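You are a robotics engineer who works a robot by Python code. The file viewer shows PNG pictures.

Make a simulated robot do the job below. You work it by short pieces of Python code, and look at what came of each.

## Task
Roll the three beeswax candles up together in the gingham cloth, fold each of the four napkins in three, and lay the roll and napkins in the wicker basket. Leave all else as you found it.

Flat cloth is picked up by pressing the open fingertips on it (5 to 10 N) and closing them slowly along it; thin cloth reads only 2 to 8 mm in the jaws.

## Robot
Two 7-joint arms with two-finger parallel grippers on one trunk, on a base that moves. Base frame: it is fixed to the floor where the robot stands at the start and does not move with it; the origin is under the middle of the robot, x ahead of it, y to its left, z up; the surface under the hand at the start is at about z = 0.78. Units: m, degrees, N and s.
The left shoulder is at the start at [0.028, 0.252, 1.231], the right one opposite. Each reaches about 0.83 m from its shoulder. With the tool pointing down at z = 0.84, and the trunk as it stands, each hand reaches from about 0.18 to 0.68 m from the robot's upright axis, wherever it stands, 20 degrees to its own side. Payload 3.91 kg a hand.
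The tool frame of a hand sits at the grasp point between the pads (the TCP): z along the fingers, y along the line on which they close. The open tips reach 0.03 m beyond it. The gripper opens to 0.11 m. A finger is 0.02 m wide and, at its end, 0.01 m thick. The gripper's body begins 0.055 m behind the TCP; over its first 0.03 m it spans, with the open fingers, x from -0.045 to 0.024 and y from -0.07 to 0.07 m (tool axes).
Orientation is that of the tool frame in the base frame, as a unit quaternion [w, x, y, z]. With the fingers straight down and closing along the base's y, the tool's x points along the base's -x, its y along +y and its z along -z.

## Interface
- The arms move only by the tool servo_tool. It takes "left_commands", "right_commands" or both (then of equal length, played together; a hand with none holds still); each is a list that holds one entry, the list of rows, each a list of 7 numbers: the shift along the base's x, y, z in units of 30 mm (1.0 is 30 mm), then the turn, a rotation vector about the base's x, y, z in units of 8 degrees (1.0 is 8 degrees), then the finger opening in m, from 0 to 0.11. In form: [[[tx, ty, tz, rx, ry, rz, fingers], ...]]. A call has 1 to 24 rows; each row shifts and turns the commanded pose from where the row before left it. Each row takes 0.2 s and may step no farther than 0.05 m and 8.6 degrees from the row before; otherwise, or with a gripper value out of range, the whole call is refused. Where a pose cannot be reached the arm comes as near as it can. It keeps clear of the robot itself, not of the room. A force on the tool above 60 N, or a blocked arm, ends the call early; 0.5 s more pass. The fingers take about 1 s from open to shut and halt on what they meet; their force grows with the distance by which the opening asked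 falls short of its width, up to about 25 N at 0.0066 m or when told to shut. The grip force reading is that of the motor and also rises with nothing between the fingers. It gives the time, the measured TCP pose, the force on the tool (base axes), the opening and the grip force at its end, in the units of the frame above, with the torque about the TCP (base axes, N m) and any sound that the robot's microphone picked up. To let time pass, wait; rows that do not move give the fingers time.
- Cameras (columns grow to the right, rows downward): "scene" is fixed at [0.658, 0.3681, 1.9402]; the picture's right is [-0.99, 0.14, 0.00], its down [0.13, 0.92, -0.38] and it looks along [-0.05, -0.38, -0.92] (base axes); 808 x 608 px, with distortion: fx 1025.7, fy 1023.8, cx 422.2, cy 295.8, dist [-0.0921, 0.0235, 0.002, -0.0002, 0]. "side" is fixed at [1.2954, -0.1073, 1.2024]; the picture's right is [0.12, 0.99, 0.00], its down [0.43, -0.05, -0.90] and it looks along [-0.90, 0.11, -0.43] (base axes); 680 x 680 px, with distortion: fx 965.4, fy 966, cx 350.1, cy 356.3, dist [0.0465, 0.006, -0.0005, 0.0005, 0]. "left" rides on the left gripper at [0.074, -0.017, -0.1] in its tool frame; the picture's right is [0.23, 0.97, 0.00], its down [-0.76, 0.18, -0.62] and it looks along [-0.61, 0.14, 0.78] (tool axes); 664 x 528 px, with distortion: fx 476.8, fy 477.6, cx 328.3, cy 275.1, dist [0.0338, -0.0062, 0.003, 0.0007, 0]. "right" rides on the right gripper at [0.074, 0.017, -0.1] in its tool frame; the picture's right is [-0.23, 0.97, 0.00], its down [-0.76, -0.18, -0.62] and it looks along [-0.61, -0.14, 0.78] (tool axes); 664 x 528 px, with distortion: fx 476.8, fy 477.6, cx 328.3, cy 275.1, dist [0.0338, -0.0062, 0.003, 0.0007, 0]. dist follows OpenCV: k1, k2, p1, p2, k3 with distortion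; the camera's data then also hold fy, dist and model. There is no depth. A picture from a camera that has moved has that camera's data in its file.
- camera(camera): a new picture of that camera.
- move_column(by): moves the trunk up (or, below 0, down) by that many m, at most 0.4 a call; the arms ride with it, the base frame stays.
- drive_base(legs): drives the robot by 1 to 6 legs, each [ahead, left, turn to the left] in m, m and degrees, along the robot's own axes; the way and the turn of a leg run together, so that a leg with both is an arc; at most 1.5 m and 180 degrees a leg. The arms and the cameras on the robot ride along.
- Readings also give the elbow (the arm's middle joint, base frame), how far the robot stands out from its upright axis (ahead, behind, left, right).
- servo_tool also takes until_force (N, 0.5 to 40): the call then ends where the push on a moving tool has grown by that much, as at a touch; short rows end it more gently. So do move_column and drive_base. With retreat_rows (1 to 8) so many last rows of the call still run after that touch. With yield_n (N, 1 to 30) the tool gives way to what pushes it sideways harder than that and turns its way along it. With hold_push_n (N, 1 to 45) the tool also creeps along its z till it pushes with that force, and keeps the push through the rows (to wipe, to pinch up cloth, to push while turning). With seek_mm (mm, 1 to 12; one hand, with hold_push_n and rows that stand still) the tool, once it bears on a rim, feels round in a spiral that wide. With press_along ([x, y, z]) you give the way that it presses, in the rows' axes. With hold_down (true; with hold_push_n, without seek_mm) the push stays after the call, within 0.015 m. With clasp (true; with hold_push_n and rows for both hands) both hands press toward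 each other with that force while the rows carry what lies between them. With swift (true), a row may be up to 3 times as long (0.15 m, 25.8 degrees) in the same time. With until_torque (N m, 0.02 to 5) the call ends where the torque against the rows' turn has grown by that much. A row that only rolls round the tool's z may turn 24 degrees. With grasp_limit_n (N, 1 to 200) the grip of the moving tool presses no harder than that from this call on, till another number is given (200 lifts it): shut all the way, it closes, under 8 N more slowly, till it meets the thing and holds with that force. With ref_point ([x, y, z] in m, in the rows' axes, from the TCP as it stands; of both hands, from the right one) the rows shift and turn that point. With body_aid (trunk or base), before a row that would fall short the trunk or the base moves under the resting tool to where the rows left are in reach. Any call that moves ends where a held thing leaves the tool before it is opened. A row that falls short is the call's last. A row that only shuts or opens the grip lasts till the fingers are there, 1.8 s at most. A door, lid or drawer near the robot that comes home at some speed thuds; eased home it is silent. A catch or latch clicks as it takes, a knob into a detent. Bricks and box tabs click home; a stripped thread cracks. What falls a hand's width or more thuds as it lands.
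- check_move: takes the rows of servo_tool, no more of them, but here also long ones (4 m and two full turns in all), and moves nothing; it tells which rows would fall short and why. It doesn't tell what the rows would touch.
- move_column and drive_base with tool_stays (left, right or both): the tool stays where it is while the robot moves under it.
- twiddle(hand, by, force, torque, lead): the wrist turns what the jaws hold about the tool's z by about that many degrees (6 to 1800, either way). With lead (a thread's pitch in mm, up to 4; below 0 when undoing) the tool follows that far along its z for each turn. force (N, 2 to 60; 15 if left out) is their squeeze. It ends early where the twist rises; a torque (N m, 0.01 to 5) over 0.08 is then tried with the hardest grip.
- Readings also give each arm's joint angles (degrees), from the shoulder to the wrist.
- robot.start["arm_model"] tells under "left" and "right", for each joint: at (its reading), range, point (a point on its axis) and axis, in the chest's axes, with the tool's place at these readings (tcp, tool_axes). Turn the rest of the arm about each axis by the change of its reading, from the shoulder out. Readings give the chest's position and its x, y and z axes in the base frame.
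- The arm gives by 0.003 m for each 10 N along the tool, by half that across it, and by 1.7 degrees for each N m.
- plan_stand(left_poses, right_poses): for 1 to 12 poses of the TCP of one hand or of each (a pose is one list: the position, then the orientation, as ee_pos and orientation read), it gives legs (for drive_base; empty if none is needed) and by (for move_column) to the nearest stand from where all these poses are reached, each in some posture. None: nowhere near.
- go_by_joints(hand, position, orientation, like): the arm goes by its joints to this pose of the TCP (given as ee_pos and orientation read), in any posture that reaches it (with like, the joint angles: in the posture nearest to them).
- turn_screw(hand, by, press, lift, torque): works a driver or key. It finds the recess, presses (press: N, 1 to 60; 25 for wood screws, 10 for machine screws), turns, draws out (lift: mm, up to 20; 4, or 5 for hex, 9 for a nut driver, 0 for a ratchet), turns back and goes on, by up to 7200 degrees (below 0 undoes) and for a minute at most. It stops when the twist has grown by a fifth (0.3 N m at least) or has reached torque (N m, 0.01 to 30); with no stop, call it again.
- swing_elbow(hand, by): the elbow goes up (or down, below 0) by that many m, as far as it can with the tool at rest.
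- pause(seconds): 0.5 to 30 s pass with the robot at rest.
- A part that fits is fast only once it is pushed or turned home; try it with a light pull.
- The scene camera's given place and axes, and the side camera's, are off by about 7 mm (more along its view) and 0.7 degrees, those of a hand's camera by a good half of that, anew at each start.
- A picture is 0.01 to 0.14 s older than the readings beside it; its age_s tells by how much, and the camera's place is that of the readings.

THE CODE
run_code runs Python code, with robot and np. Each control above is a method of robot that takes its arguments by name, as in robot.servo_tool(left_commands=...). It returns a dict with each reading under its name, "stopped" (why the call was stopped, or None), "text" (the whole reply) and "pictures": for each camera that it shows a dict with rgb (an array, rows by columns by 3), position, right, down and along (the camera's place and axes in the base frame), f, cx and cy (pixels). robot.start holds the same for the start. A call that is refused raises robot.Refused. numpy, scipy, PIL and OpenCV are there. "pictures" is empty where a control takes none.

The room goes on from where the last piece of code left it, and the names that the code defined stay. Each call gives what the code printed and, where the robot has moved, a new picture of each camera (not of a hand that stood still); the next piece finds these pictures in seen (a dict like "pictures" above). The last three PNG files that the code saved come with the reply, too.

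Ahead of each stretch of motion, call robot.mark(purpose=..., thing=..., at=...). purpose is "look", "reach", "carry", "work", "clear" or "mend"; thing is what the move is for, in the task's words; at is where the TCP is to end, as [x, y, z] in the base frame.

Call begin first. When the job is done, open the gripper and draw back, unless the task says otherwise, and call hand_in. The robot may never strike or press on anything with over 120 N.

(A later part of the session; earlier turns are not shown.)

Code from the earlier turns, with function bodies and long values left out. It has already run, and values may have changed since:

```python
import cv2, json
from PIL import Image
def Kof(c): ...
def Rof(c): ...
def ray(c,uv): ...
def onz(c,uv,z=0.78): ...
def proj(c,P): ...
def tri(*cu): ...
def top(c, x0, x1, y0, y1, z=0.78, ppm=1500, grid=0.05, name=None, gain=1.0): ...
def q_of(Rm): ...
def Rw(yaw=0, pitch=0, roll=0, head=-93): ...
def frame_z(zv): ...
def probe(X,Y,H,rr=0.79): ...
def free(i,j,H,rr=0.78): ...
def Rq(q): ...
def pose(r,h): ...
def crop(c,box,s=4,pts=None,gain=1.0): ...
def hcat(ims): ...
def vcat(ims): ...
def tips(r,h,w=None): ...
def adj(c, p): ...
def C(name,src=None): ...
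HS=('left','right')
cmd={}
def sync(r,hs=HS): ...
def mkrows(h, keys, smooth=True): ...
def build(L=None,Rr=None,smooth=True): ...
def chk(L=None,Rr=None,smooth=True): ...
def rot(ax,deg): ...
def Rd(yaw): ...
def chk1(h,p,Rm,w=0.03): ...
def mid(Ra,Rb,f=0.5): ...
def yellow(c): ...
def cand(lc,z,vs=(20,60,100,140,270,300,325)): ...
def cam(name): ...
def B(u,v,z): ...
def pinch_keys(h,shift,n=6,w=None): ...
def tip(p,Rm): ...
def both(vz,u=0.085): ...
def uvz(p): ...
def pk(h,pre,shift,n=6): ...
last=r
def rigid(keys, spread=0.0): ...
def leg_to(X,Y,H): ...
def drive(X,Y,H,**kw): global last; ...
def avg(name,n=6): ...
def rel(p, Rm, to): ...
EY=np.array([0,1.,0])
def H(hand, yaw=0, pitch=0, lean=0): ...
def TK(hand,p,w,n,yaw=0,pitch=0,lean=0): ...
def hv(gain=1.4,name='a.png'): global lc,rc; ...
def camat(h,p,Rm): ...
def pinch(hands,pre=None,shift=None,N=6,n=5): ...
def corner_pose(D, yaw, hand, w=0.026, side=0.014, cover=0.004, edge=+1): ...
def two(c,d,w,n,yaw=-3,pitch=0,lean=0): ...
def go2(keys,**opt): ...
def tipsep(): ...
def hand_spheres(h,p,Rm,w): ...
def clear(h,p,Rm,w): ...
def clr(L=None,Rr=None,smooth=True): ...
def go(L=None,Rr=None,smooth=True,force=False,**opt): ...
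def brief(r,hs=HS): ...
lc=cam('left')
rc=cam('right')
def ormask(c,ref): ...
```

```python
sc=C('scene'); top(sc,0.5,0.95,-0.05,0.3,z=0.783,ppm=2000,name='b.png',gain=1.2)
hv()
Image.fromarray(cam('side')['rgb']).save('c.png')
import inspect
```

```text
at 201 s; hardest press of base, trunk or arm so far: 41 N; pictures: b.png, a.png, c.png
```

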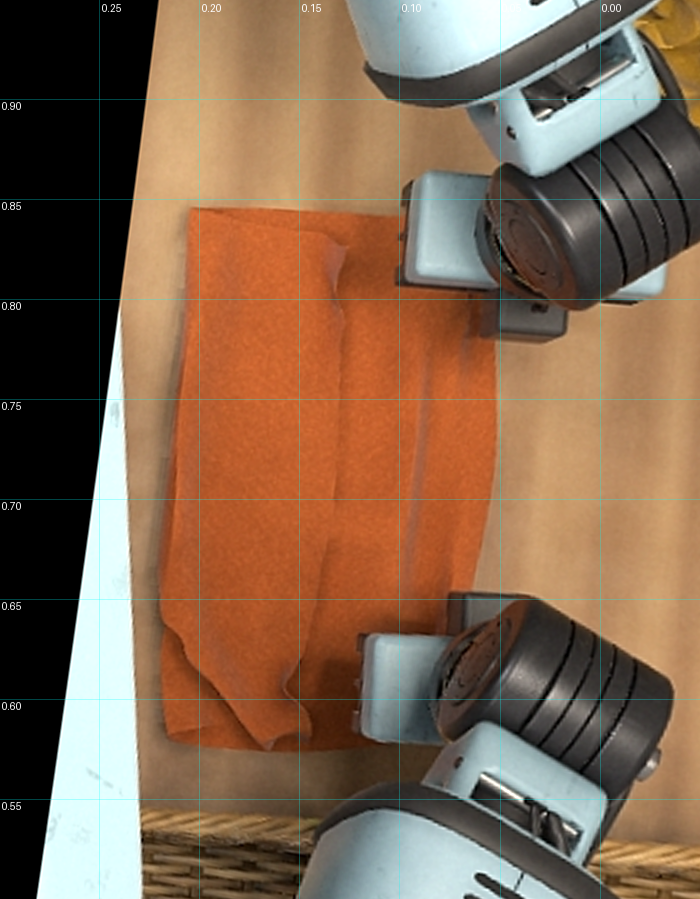

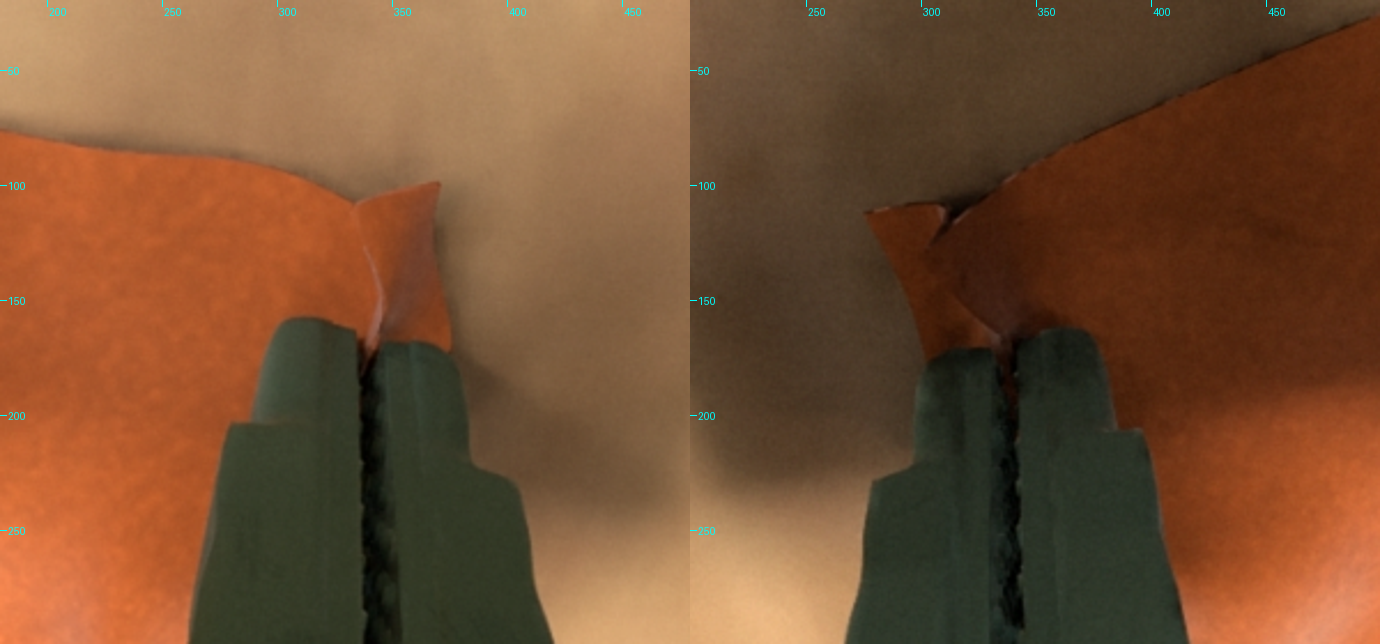

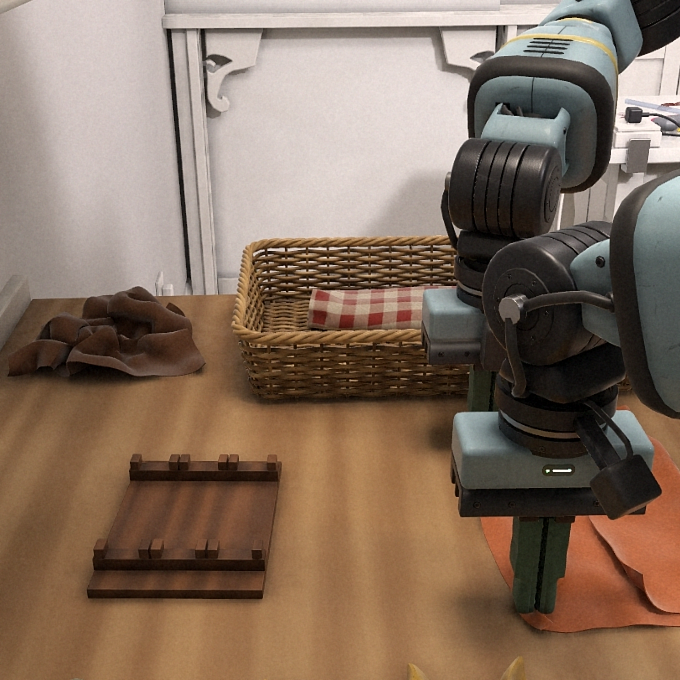

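```python
keys=[([0.706,0.083,0.803],0.202,0.0,2,-4.5,6),([0.707,0.105,0.826],0.202,0.0,2,-4,20),([0.708,0.135,0.833],0.202,0.0,2,-3.5,34),([0.709,0.165,0.820],0.202,0.0,2,-3,47),([0.709,0.183,0.802],0.202,0.0,2,-3,55)]
KK=[two(*k) for k in keys]
print(clr([k[0] for k in KK],[k[1] for k in KK])); chk([k[0] for k in KK],[k[1] for k in KK])
```

```text
{'left': [0.215, 0.205, 0.041], 'right': [0.02, 0.209, 0.024]}
check: every row is in reach
at 201 s; hardest press of base, trunk or arm so far: 41 N; pictures: scene, side
```

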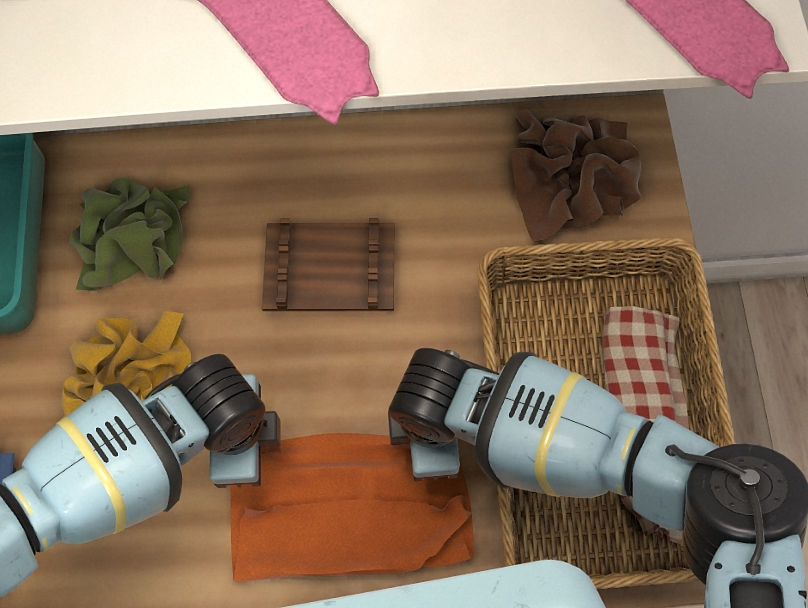

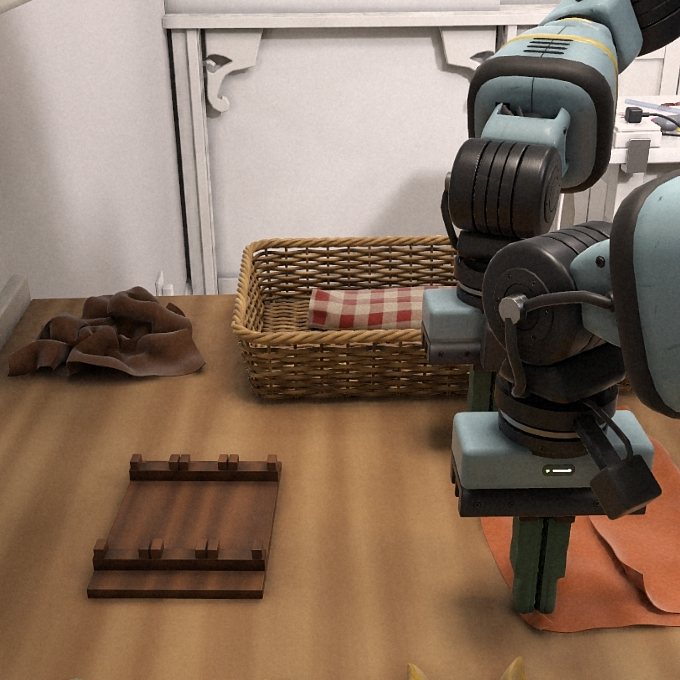

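```python
robot.mark(purpose="work",thing="orange napkin: fold far third over",at=[0.709,0.207,0.82])
r=go2(keys)
print(tipsep())
sc=cam('scene'); top(sc,0.5,0.95,-0.05,0.3,z=0.785,ppm=2000,name='b.png',gain=1.2)
```

```text
left [0.8115, 0.2033, 0.8185] w 0.0018 gf 23.5 F [0.1, 0.0, -1.1] elb [1.1, 0.3, 1.04] q [55, 25, -114, 111, -16, -89, 21]
  right [0.6087, 0.2134, 0.8179] w 0.0016 gf 25.0 F [0.6, -0.4, 0.1] elb [0.34, 0.32, 1.05] q [56, 29, -116, 114, -17, -91, 25]
  t 204.5 
  wall 12.3
([array([0.81039021, 0.17889816, 0.80108396]), array([0.60737185, 0.18893154, 0.80059305])], np.float64(0.20326673400246073))
at 205 s; hardest press of base, trunk or arm so far: 41 N; pictures: scene, right, left, side, b.png
```

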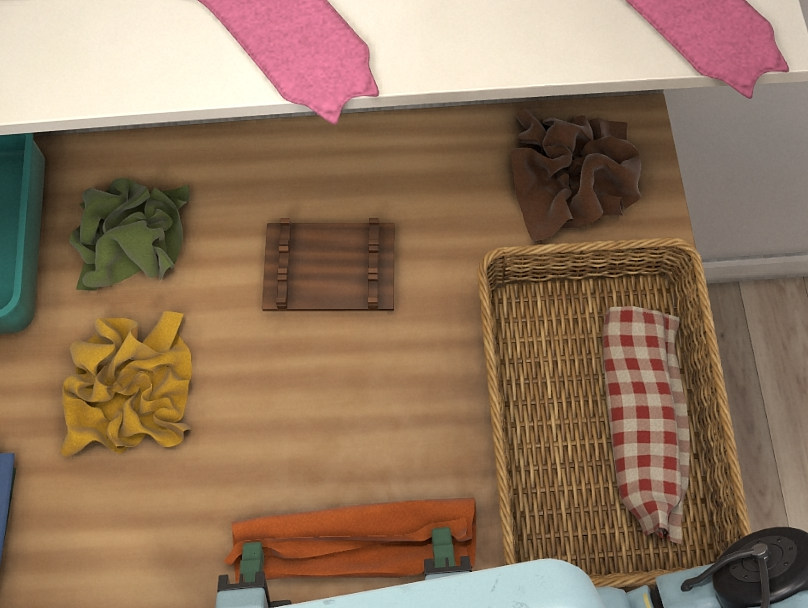

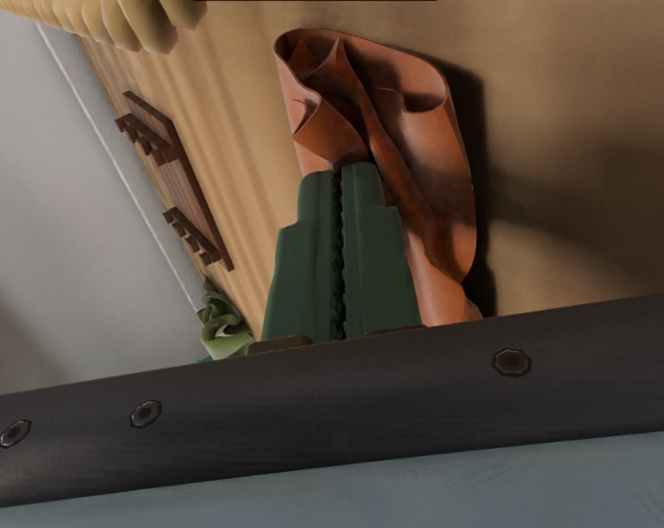

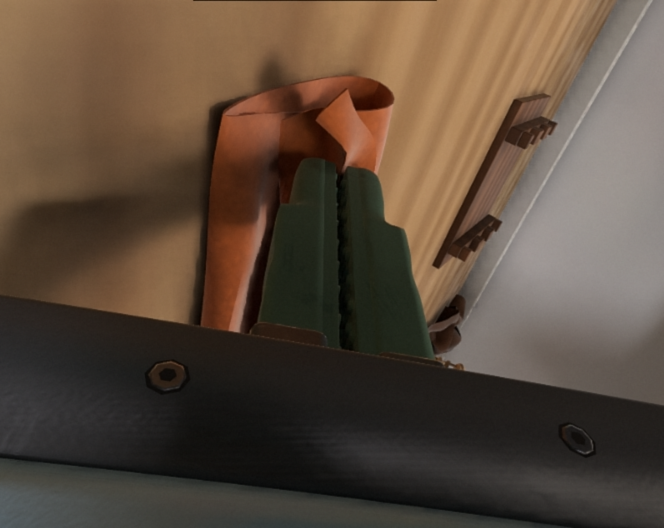

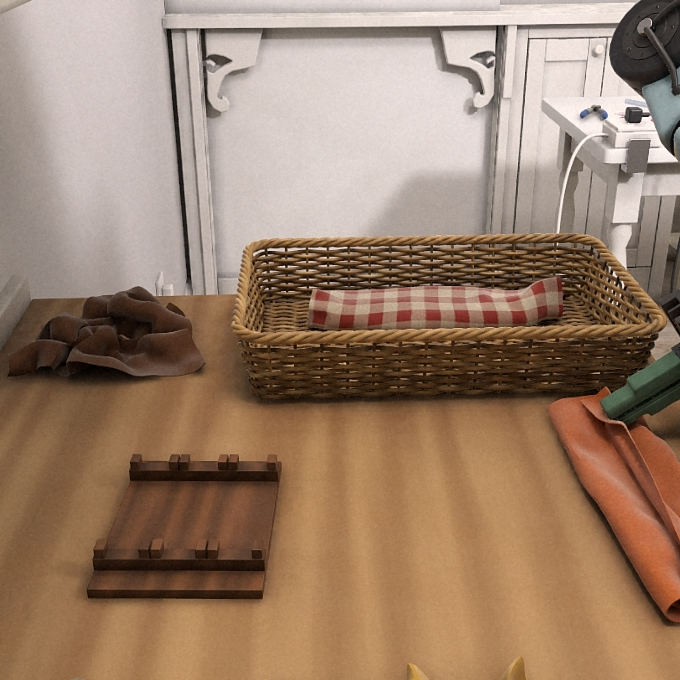

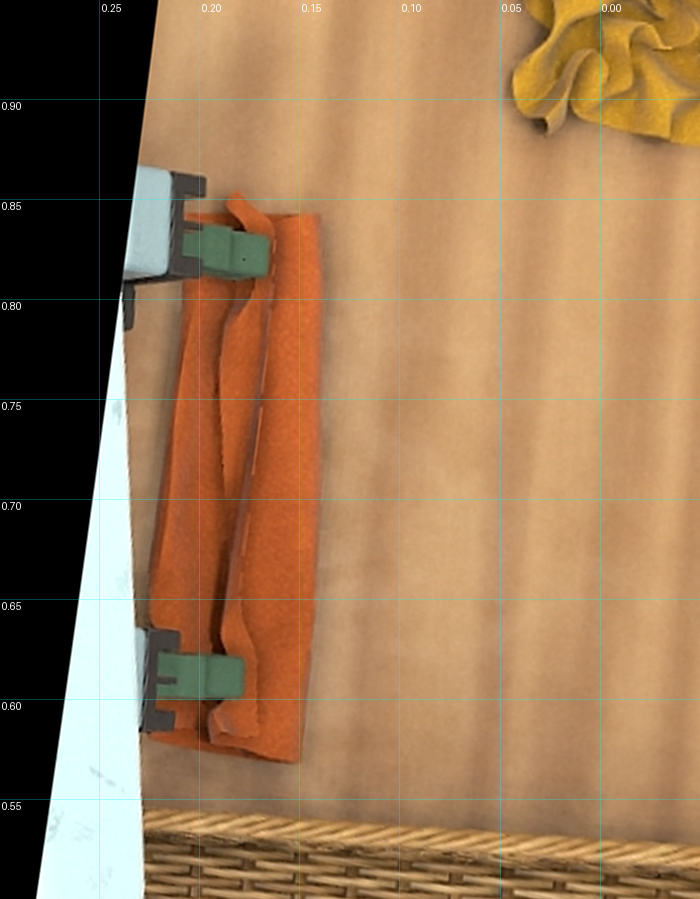

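```python
robot.mark(purpose="clear",thing="orange napkin",at=[0.71,0.21,0.88])
keys=[([0.709,0.181,0.800],0.202,0.010,2,-3,55),([0.709,0.190,0.800],0.202,0.011,2,-3,55),([0.710,0.212,0.806],0.202,0.011,3,-3,52),([0.710,0.222,0.85],0.21,0.026,3,-3,32)]
r=go2(keys)
sc=cam('scene'); top(sc,0.5,0.95,-0.05,0.3,z=0.785,ppm=2000,name='b.png',gain=1.2)
```

```text
left [0.8162, 0.2333, 0.875] w 0.0262 gf 0.0 F [0.5, 0.0, -0.7] elb [1.12, 0.28, 1.08] q [62, 30, -103, 126, 17, -92, 11]
  right [0.6047, 0.2439, 0.8742] w 0.0259 gf 0.0 F [0.0, -0.1, 0.3] elb [0.31, 0.31, 1.09] q [62, 35, -105, 130, 15, -92, 15]
  t 207.1 
  wall 8.1
at 207 s; hardest press of base, trunk or arm so far: 41 N; pictures: scene, right, left, side, b.png
```

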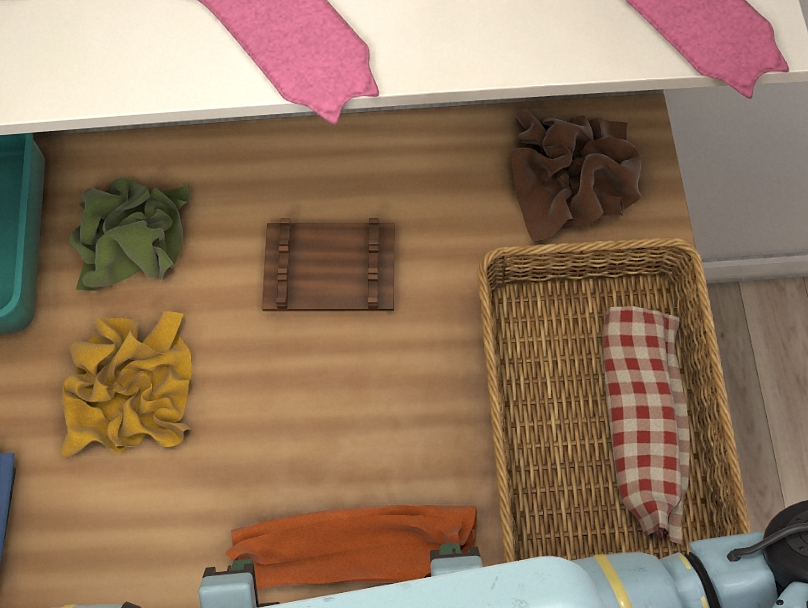

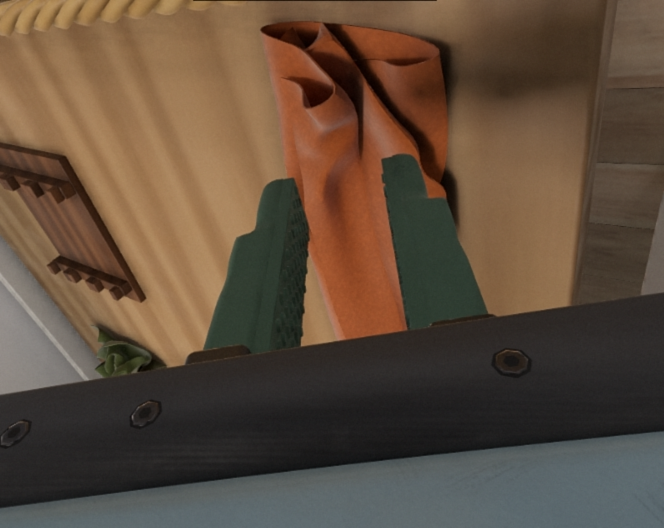

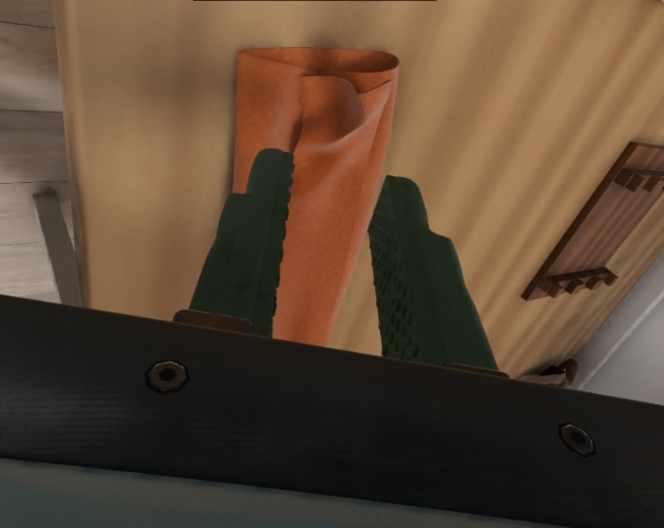

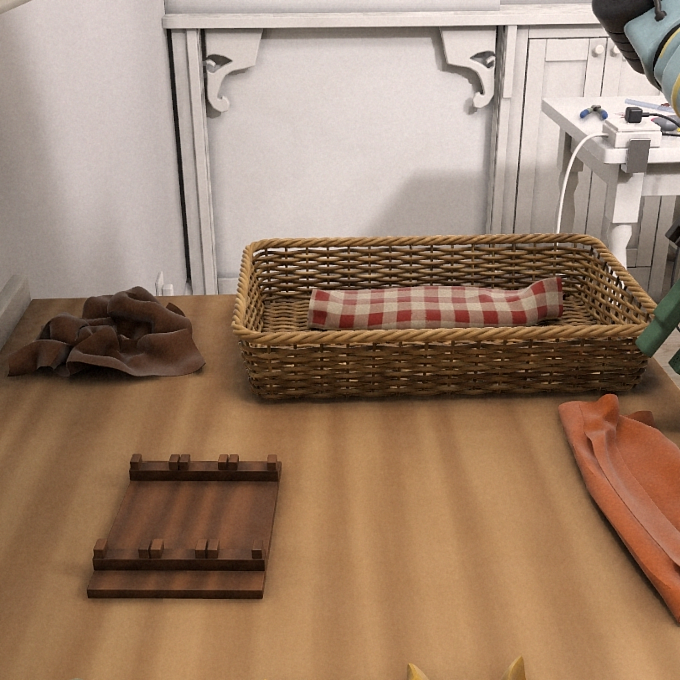

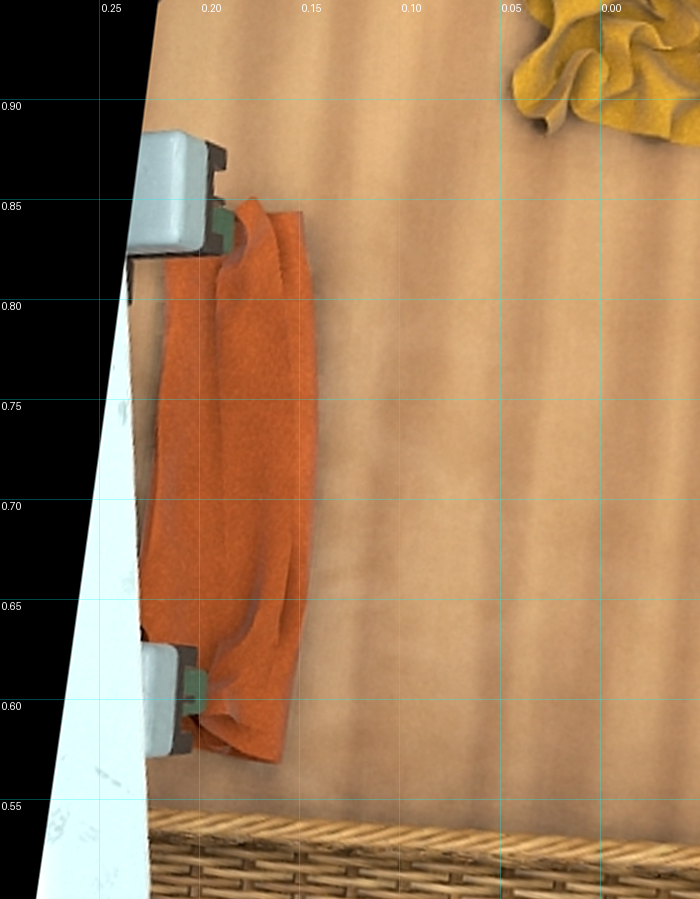

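```python
lc=avg('left',4); rc=avg('right',4); sd=avg('side',6); sc=avg('scene',6)
hcat([crop(lc,(200,20,440,260),3,None,1.5),crop(rc,(230,0,470,240),3,None,1.6)]).save('a.png')
crop(sd,(520,370,680,640),4,'c.png',1.2)
hcat([top(sc,0.54,0.88,0.11,0.26,z=0.79,ppm=3000,grid=0.025,gain=1.4),top(lc,0.54,0.88,0.11,0.26,z=0.79,ppm=3000,grid=0.025,gain=1.4),top(rc,0.54,0.88,0.11,0.26,z=0.79,ppm=3000,grid=0.025,gain=1.4)]).save('b.png')
```

```text
Traceback (most recent call last):
  File "code78", line 3, in <module>
    crop(sd,(520,370,680,640),4,'c.png',1.2)
    ~~~~^^^^^^^^^^^^^^^^^^^^^^^^^^^^^^^^^^^^
  File "code10", line 12, in crop
    for u,v in np.array(pts).reshape(-1,2):
               ~~~~~~~~~~~~~~~~~~~~~^^^^^^
ValueError: cannot reshape array of size 1 into shape (2)
at 207 s; hardest press of base, trunk or arm so far: 41 N; pictures: a.png
```

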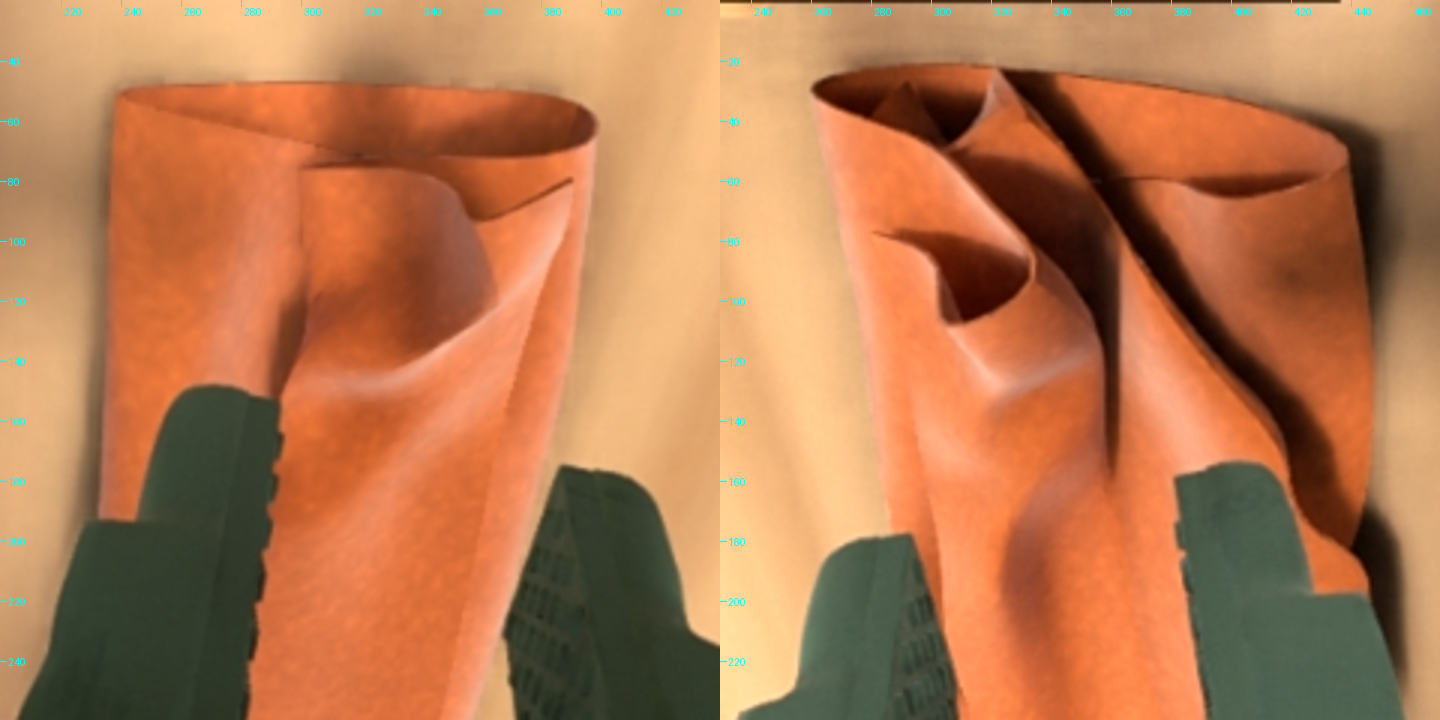

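```python
crop(sd,(520,370,680,640),4,None,1.2).save('c.png')
hcat([top(sc,0.54,0.88,0.11,0.26,z=0.79,ppm=3000,grid=0.025,gain=1.4),top(lc,0.54,0.88,0.11,0.26,z=0.79,ppm=3000,grid=0.025,gain=1.4),top(rc,0.54,0.88,0.11,0.26,z=0.79,ppm=3000,grid=0.025,gain=1.4)]).save('b.png')
g=sc['rgb'][490:600,210:490].astype(float); g=cv2.resize(g,None,fx=5,fy=5,interpolation=cv2.INTER_CUBIC); g=g.mean(2); b=cv2.GaussianBlur(g,(0,0),25); Image.fromarray(np.clip(128+(g-b)*6,0,255).astype(np.uint8)).save('a.png')
```

```text
at 207 s; hardest press of base, trunk or arm so far: 41 N; pictures: c.png, b.png, a.png
```

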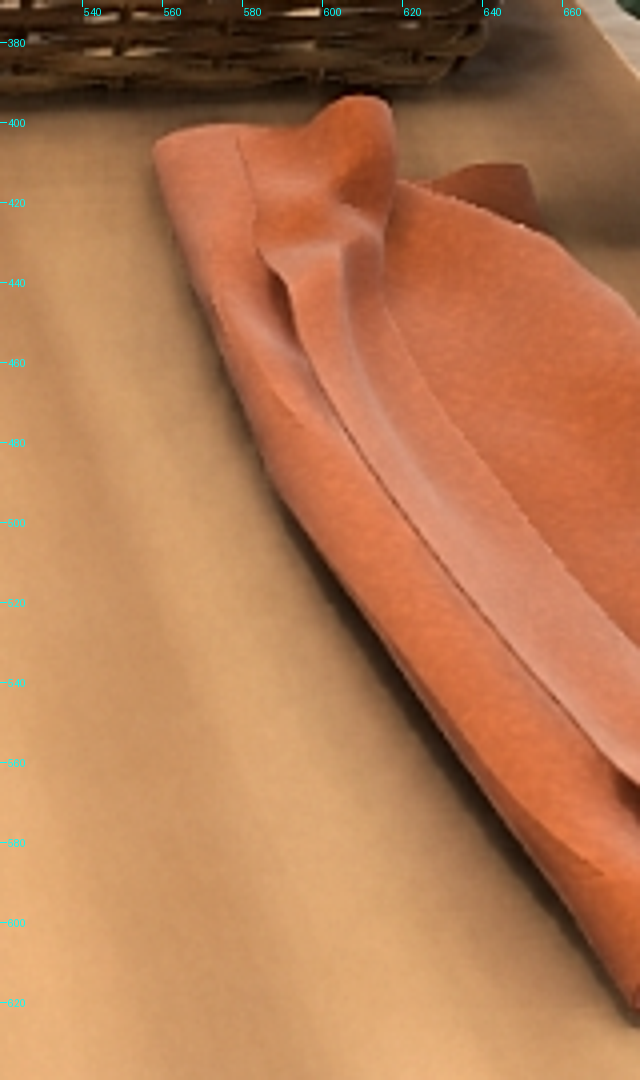

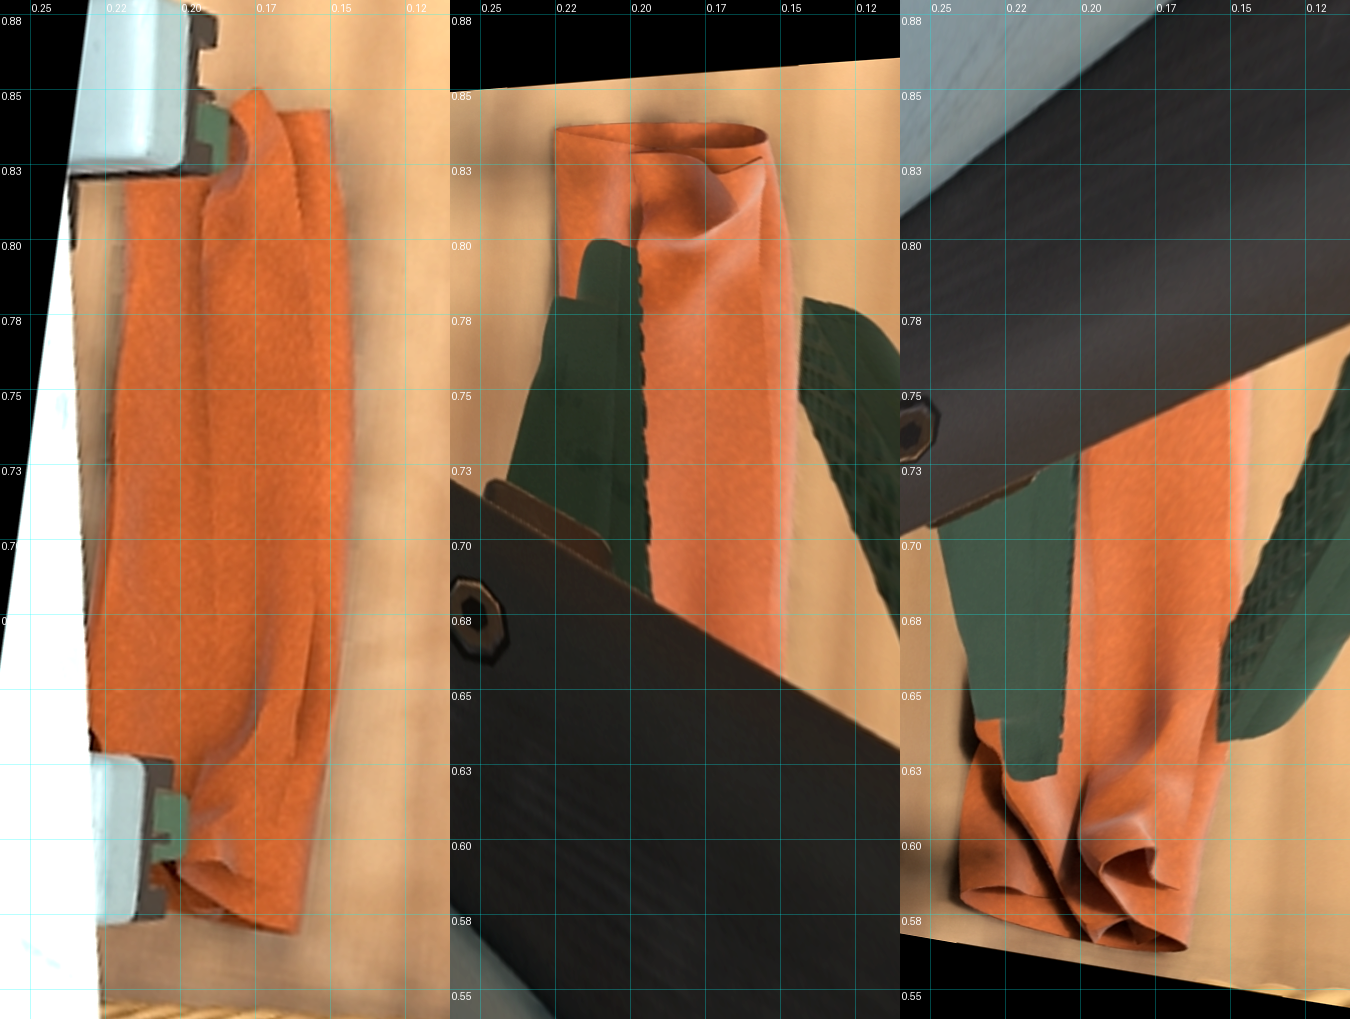

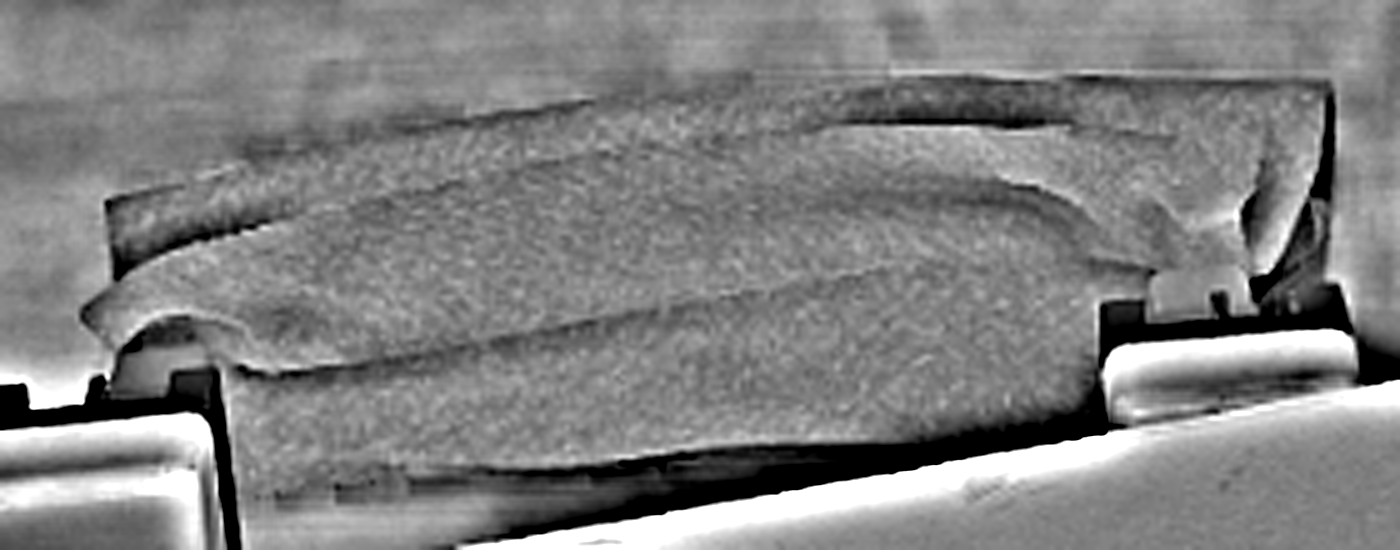

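```python
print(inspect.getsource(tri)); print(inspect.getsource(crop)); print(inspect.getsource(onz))
def curve3(c1,pts1,c2,poly2,zs=np.arange(0.78,0.85,0.0005)):
    poly2=np.array(poly2,float); t=np.r_[0,np.cumsum(np.linalg.norm(np.diff(poly2,axis=0),axis=1))]; tt=np.arange(0,t[-1],0.3)
    D=np.c_[np.interp(tt,t,poly2[:,0]),np.interp(tt,t,poly2[:,1])]
    for uv in pts1:
        P=np.array([np.ravel(onz(c1,uv,z)) for z in zs]); q=proj(c2,P); d=np.linalg.norm(q[:,None]-D[None],axis=2).min(1); i=d.argmin(); print(uv,P[i].round(4),round(d[i],1))
S=[(226,553.6),(234,545),(250,538.6),(270,532.4),(300,527),(330,522),(360,518),(380,515.2),(410,514.4),(430,515.6),(446,517.4)]
side_edge=[(579,403),(583,420),(584,432),(592,442),(595,458),(605,475),(620,497),(645,533),(665,557),(680,566)]
curve3(sc,S,sd,side_edge)
print('left corner'); 
print(tri([sc,lc],[(226,553.6),(390,80)]) if True else '')
```

```text
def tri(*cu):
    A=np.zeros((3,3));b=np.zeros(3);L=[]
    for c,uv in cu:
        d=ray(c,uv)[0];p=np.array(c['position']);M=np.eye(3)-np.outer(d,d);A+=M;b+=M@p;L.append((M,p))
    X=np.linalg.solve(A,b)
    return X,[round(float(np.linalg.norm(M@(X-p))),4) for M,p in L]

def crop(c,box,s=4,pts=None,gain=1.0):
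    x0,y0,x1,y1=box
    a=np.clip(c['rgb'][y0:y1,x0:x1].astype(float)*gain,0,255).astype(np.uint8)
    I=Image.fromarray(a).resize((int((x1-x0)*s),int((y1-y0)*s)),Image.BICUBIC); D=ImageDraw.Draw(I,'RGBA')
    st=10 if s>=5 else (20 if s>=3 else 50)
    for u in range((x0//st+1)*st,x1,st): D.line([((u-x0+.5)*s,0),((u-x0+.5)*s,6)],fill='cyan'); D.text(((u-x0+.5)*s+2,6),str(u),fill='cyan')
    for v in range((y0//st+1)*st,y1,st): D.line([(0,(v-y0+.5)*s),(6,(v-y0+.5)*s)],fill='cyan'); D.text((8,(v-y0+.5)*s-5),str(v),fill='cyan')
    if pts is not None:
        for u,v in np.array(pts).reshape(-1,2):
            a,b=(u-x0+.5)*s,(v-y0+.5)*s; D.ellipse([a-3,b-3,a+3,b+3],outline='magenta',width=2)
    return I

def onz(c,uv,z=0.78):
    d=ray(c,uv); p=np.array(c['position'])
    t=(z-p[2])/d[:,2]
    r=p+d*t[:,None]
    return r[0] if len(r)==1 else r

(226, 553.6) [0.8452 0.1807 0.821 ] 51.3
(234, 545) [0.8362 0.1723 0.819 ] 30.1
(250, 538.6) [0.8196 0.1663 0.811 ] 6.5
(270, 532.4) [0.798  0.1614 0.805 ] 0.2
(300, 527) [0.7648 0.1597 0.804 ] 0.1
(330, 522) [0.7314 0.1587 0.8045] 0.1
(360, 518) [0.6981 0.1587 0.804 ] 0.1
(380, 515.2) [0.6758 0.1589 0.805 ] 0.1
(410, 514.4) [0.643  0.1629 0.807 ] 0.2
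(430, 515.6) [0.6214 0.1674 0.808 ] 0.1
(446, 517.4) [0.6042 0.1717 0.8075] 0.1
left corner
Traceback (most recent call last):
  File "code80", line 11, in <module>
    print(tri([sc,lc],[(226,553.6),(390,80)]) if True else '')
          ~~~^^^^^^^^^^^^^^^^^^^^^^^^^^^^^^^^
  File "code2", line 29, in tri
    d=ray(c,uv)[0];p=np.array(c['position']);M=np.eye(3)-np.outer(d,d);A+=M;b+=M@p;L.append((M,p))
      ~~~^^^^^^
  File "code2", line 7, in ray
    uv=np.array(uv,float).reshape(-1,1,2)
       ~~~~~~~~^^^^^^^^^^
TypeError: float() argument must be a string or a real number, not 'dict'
at 207 s; hardest press of base, trunk or arm so far: 41 N; pictures: none, as the robot has not moved
```

```python
print('left corner',tri((sc,(226,553.6)),(lc,(390,80))))
print('right corner',tri((sd,(579,403)),(rc,(281,77))))
# hem edge in the hand cameras
Le=[(390,80),(381,110),(372,140),(366,170),(358,200),(350,240)]
curve3(lc,Le,sc,S)
Re=[(281,77),(287,110),(293,140),(299,175),(305,220)]
curve3(rc,Re,sd,side_edge)
# far fold top (silhouette)
print('far fold',onz(sd,(558,407),0.787),onz(sd,(590,493),0.787),onz(sd,(640,565),0.787),onz(sd,(680,622),0.787))
print('left profile', [np.round(onz(lc,p,z),3) for p,z in (((240,50),0.785),((398,62),0.789))])
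```

```text
left corner (array([0.84220003, 0.1831378 , 0.82369385]), [0.0032, 0.0032])
right corner (array([0.57991528, 0.17845791, 0.8022082 ]), [0.0004, 0.0004])
(390, 80) [0.8325 0.168  0.8035] 0.0
(381, 110) [0.8179 0.1632 0.7975] 0.0
(372, 140) [0.8018 0.1593 0.7925] 0.1
(366, 170) [0.7869 0.1585 0.793 ] 0.1
(358, 200) [0.7696 0.1576 0.792 ] 0.1
(350, 240) [0.7462 0.1574 0.794 ] 0.2
(281, 77) [0.5797 0.1783 0.8025] 0.9
(287, 110) [0.5931 0.1759 0.8025] 0.2
(293, 140) [0.607  0.1728 0.8015] 0.1
(299, 175) [0.6252 0.168  0.8   ] 0.3
(305, 220) [0.6482 0.1658 0.804 ] 0.1
far fold [0.55839756 0.16833509 0.787     ] [0.69509865 0.14963943 0.787     ] [0.78400531 0.15332572 0.787     ] [0.84164782 0.15591795 0.787     ]
left profile [array([0.836, 0.222, 0.785]), array([0.834, 0.154, 0.789])]
at 207 s; hardest press of base, trunk or arm so far: 41 N; pictures: none, as the robot has not moved
```

```python
def pad(hand,p,w,n,yaw=-3,pitch=-12,lean=0,far=True):
    # key by the lower edge of the far (or near) finger's pad
    Rm=H(hand,yaw,pitch,lean); e=Rm[:,1]*np.sign(Rm[1,1])*(1 if far else -1)
    return TK(hand,np.array(p)+e*w/2,w,n,yaw,pitch,lean)
KL=[pad('left',[0.822,0.16,0.85],0.05,4,pitch=4),pad('left',[0.820,0.140,0.815],0.05,2,pitch=-12),pad('left',[0.820,0.146,0.801],0.05,2),pad('left',[0.820,0.185,0.802],0.05,3),pad('left',[0.821,0.222,0.800],0.05,3),pad('left',[0.822,0.243,0.803],0.05,2),pad('left',[0.83,0.235,0.86],0.045,3,yaw=6,pitch=-2)]
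KR=[pad('right',[0.625,0.165,0.85],0.05,4,pitch=4),pad('right',[0.638,0.145,0.815],0.05,2,pitch=-12),pad('right',[0.638,0.151,0.7985],0.05,2),pad('right',[0.635,0.190,0.800],0.05,3),pad('right',[0.630,0.227,0.800],0.05,3),pad('right',[0.628,0.250,0.803],0.05,2),pad('right',[0.61,0.24,0.86],0.045,3,yaw=-12,pitch=-2)]
print(clr(KL,KR)); chk(KL,KR)
```

```text
{'left': [0.226, 0.222, 0.096], 'right': [0.05, 0.217, 0.095]}
check: every row is in reach
at 207 s; hardest press of base, trunk or arm so far: 41 N; pictures: scene, side
```

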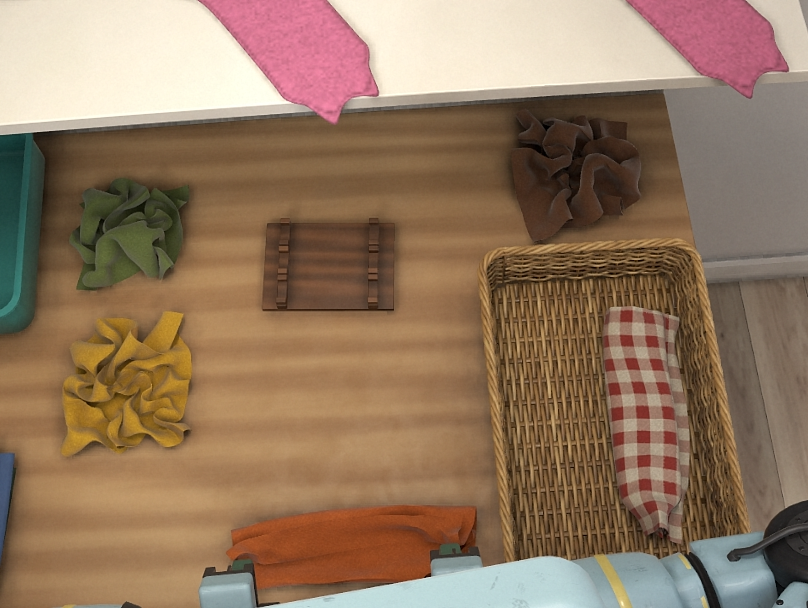

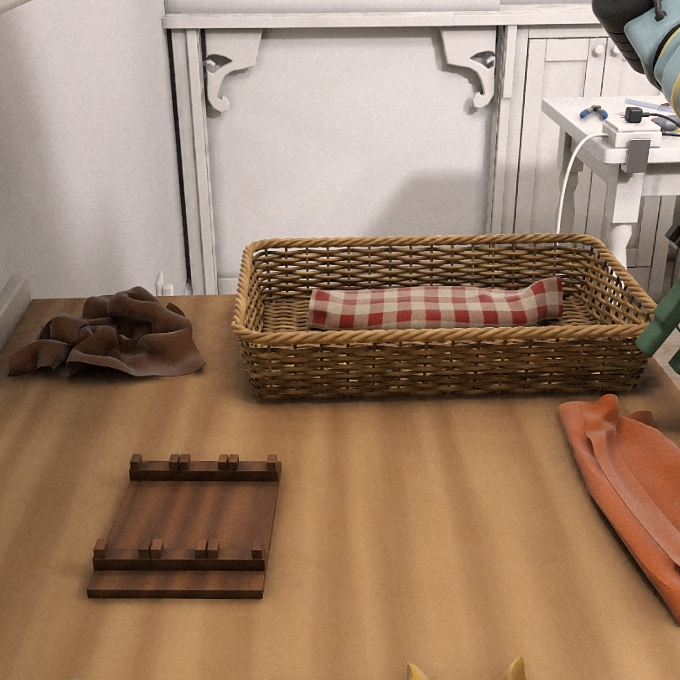

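```python
robot.mark(purpose="mend",thing="orange napkin: turned-back hem",at=[0.73,0.175,0.835])
KL=[pad('left',[0.822,0.16,0.845],0.06,4,pitch=3),pad('left',[0.820,0.138,0.815],0.065,2,pitch=-12),pad('left',[0.820,0.143,0.802],0.065,2)]
KR=[pad('right',[0.625,0.165,0.845],0.06,4,pitch=3),pad('right',[0.638,0.142,0.815],0.065,2,pitch=-12),pad('right',[0.638,0.147,0.7995],0.065,2)]
r=go(KL,KR)
lc=cam('left'); rc=cam('right')
hcat([crop(lc,(200,20,500,300),2.3,None,1.4),crop(rc,(160,20,460,300),2.3,None,1.5)]).save('a.png')
crop(cam('side'),(500,330,680,640),3,None,1.2).save('c.png')
```

```text
left [0.8225, 0.1696, 0.8374] w 0.0658 gf 0.1 F [-1.0, -0.1, 0.4] elb [1.09, 0.26, 1.1] q [67, 24, -91, 90, 74, -83, -25]
  right [0.6378, 0.1726, 0.8348] w 0.0655 gf 0.1 F [-0.1, -0.2, -0.3] elb [0.37, 0.27, 1.1] q [67, 24, -91, 89, 74, -81, -21]
  t 209.3 
  wall 2.4
at 209 s; hardest press of base, trunk or arm so far: 41 N; pictures: scene, right, left, side, a.png, c.png
```

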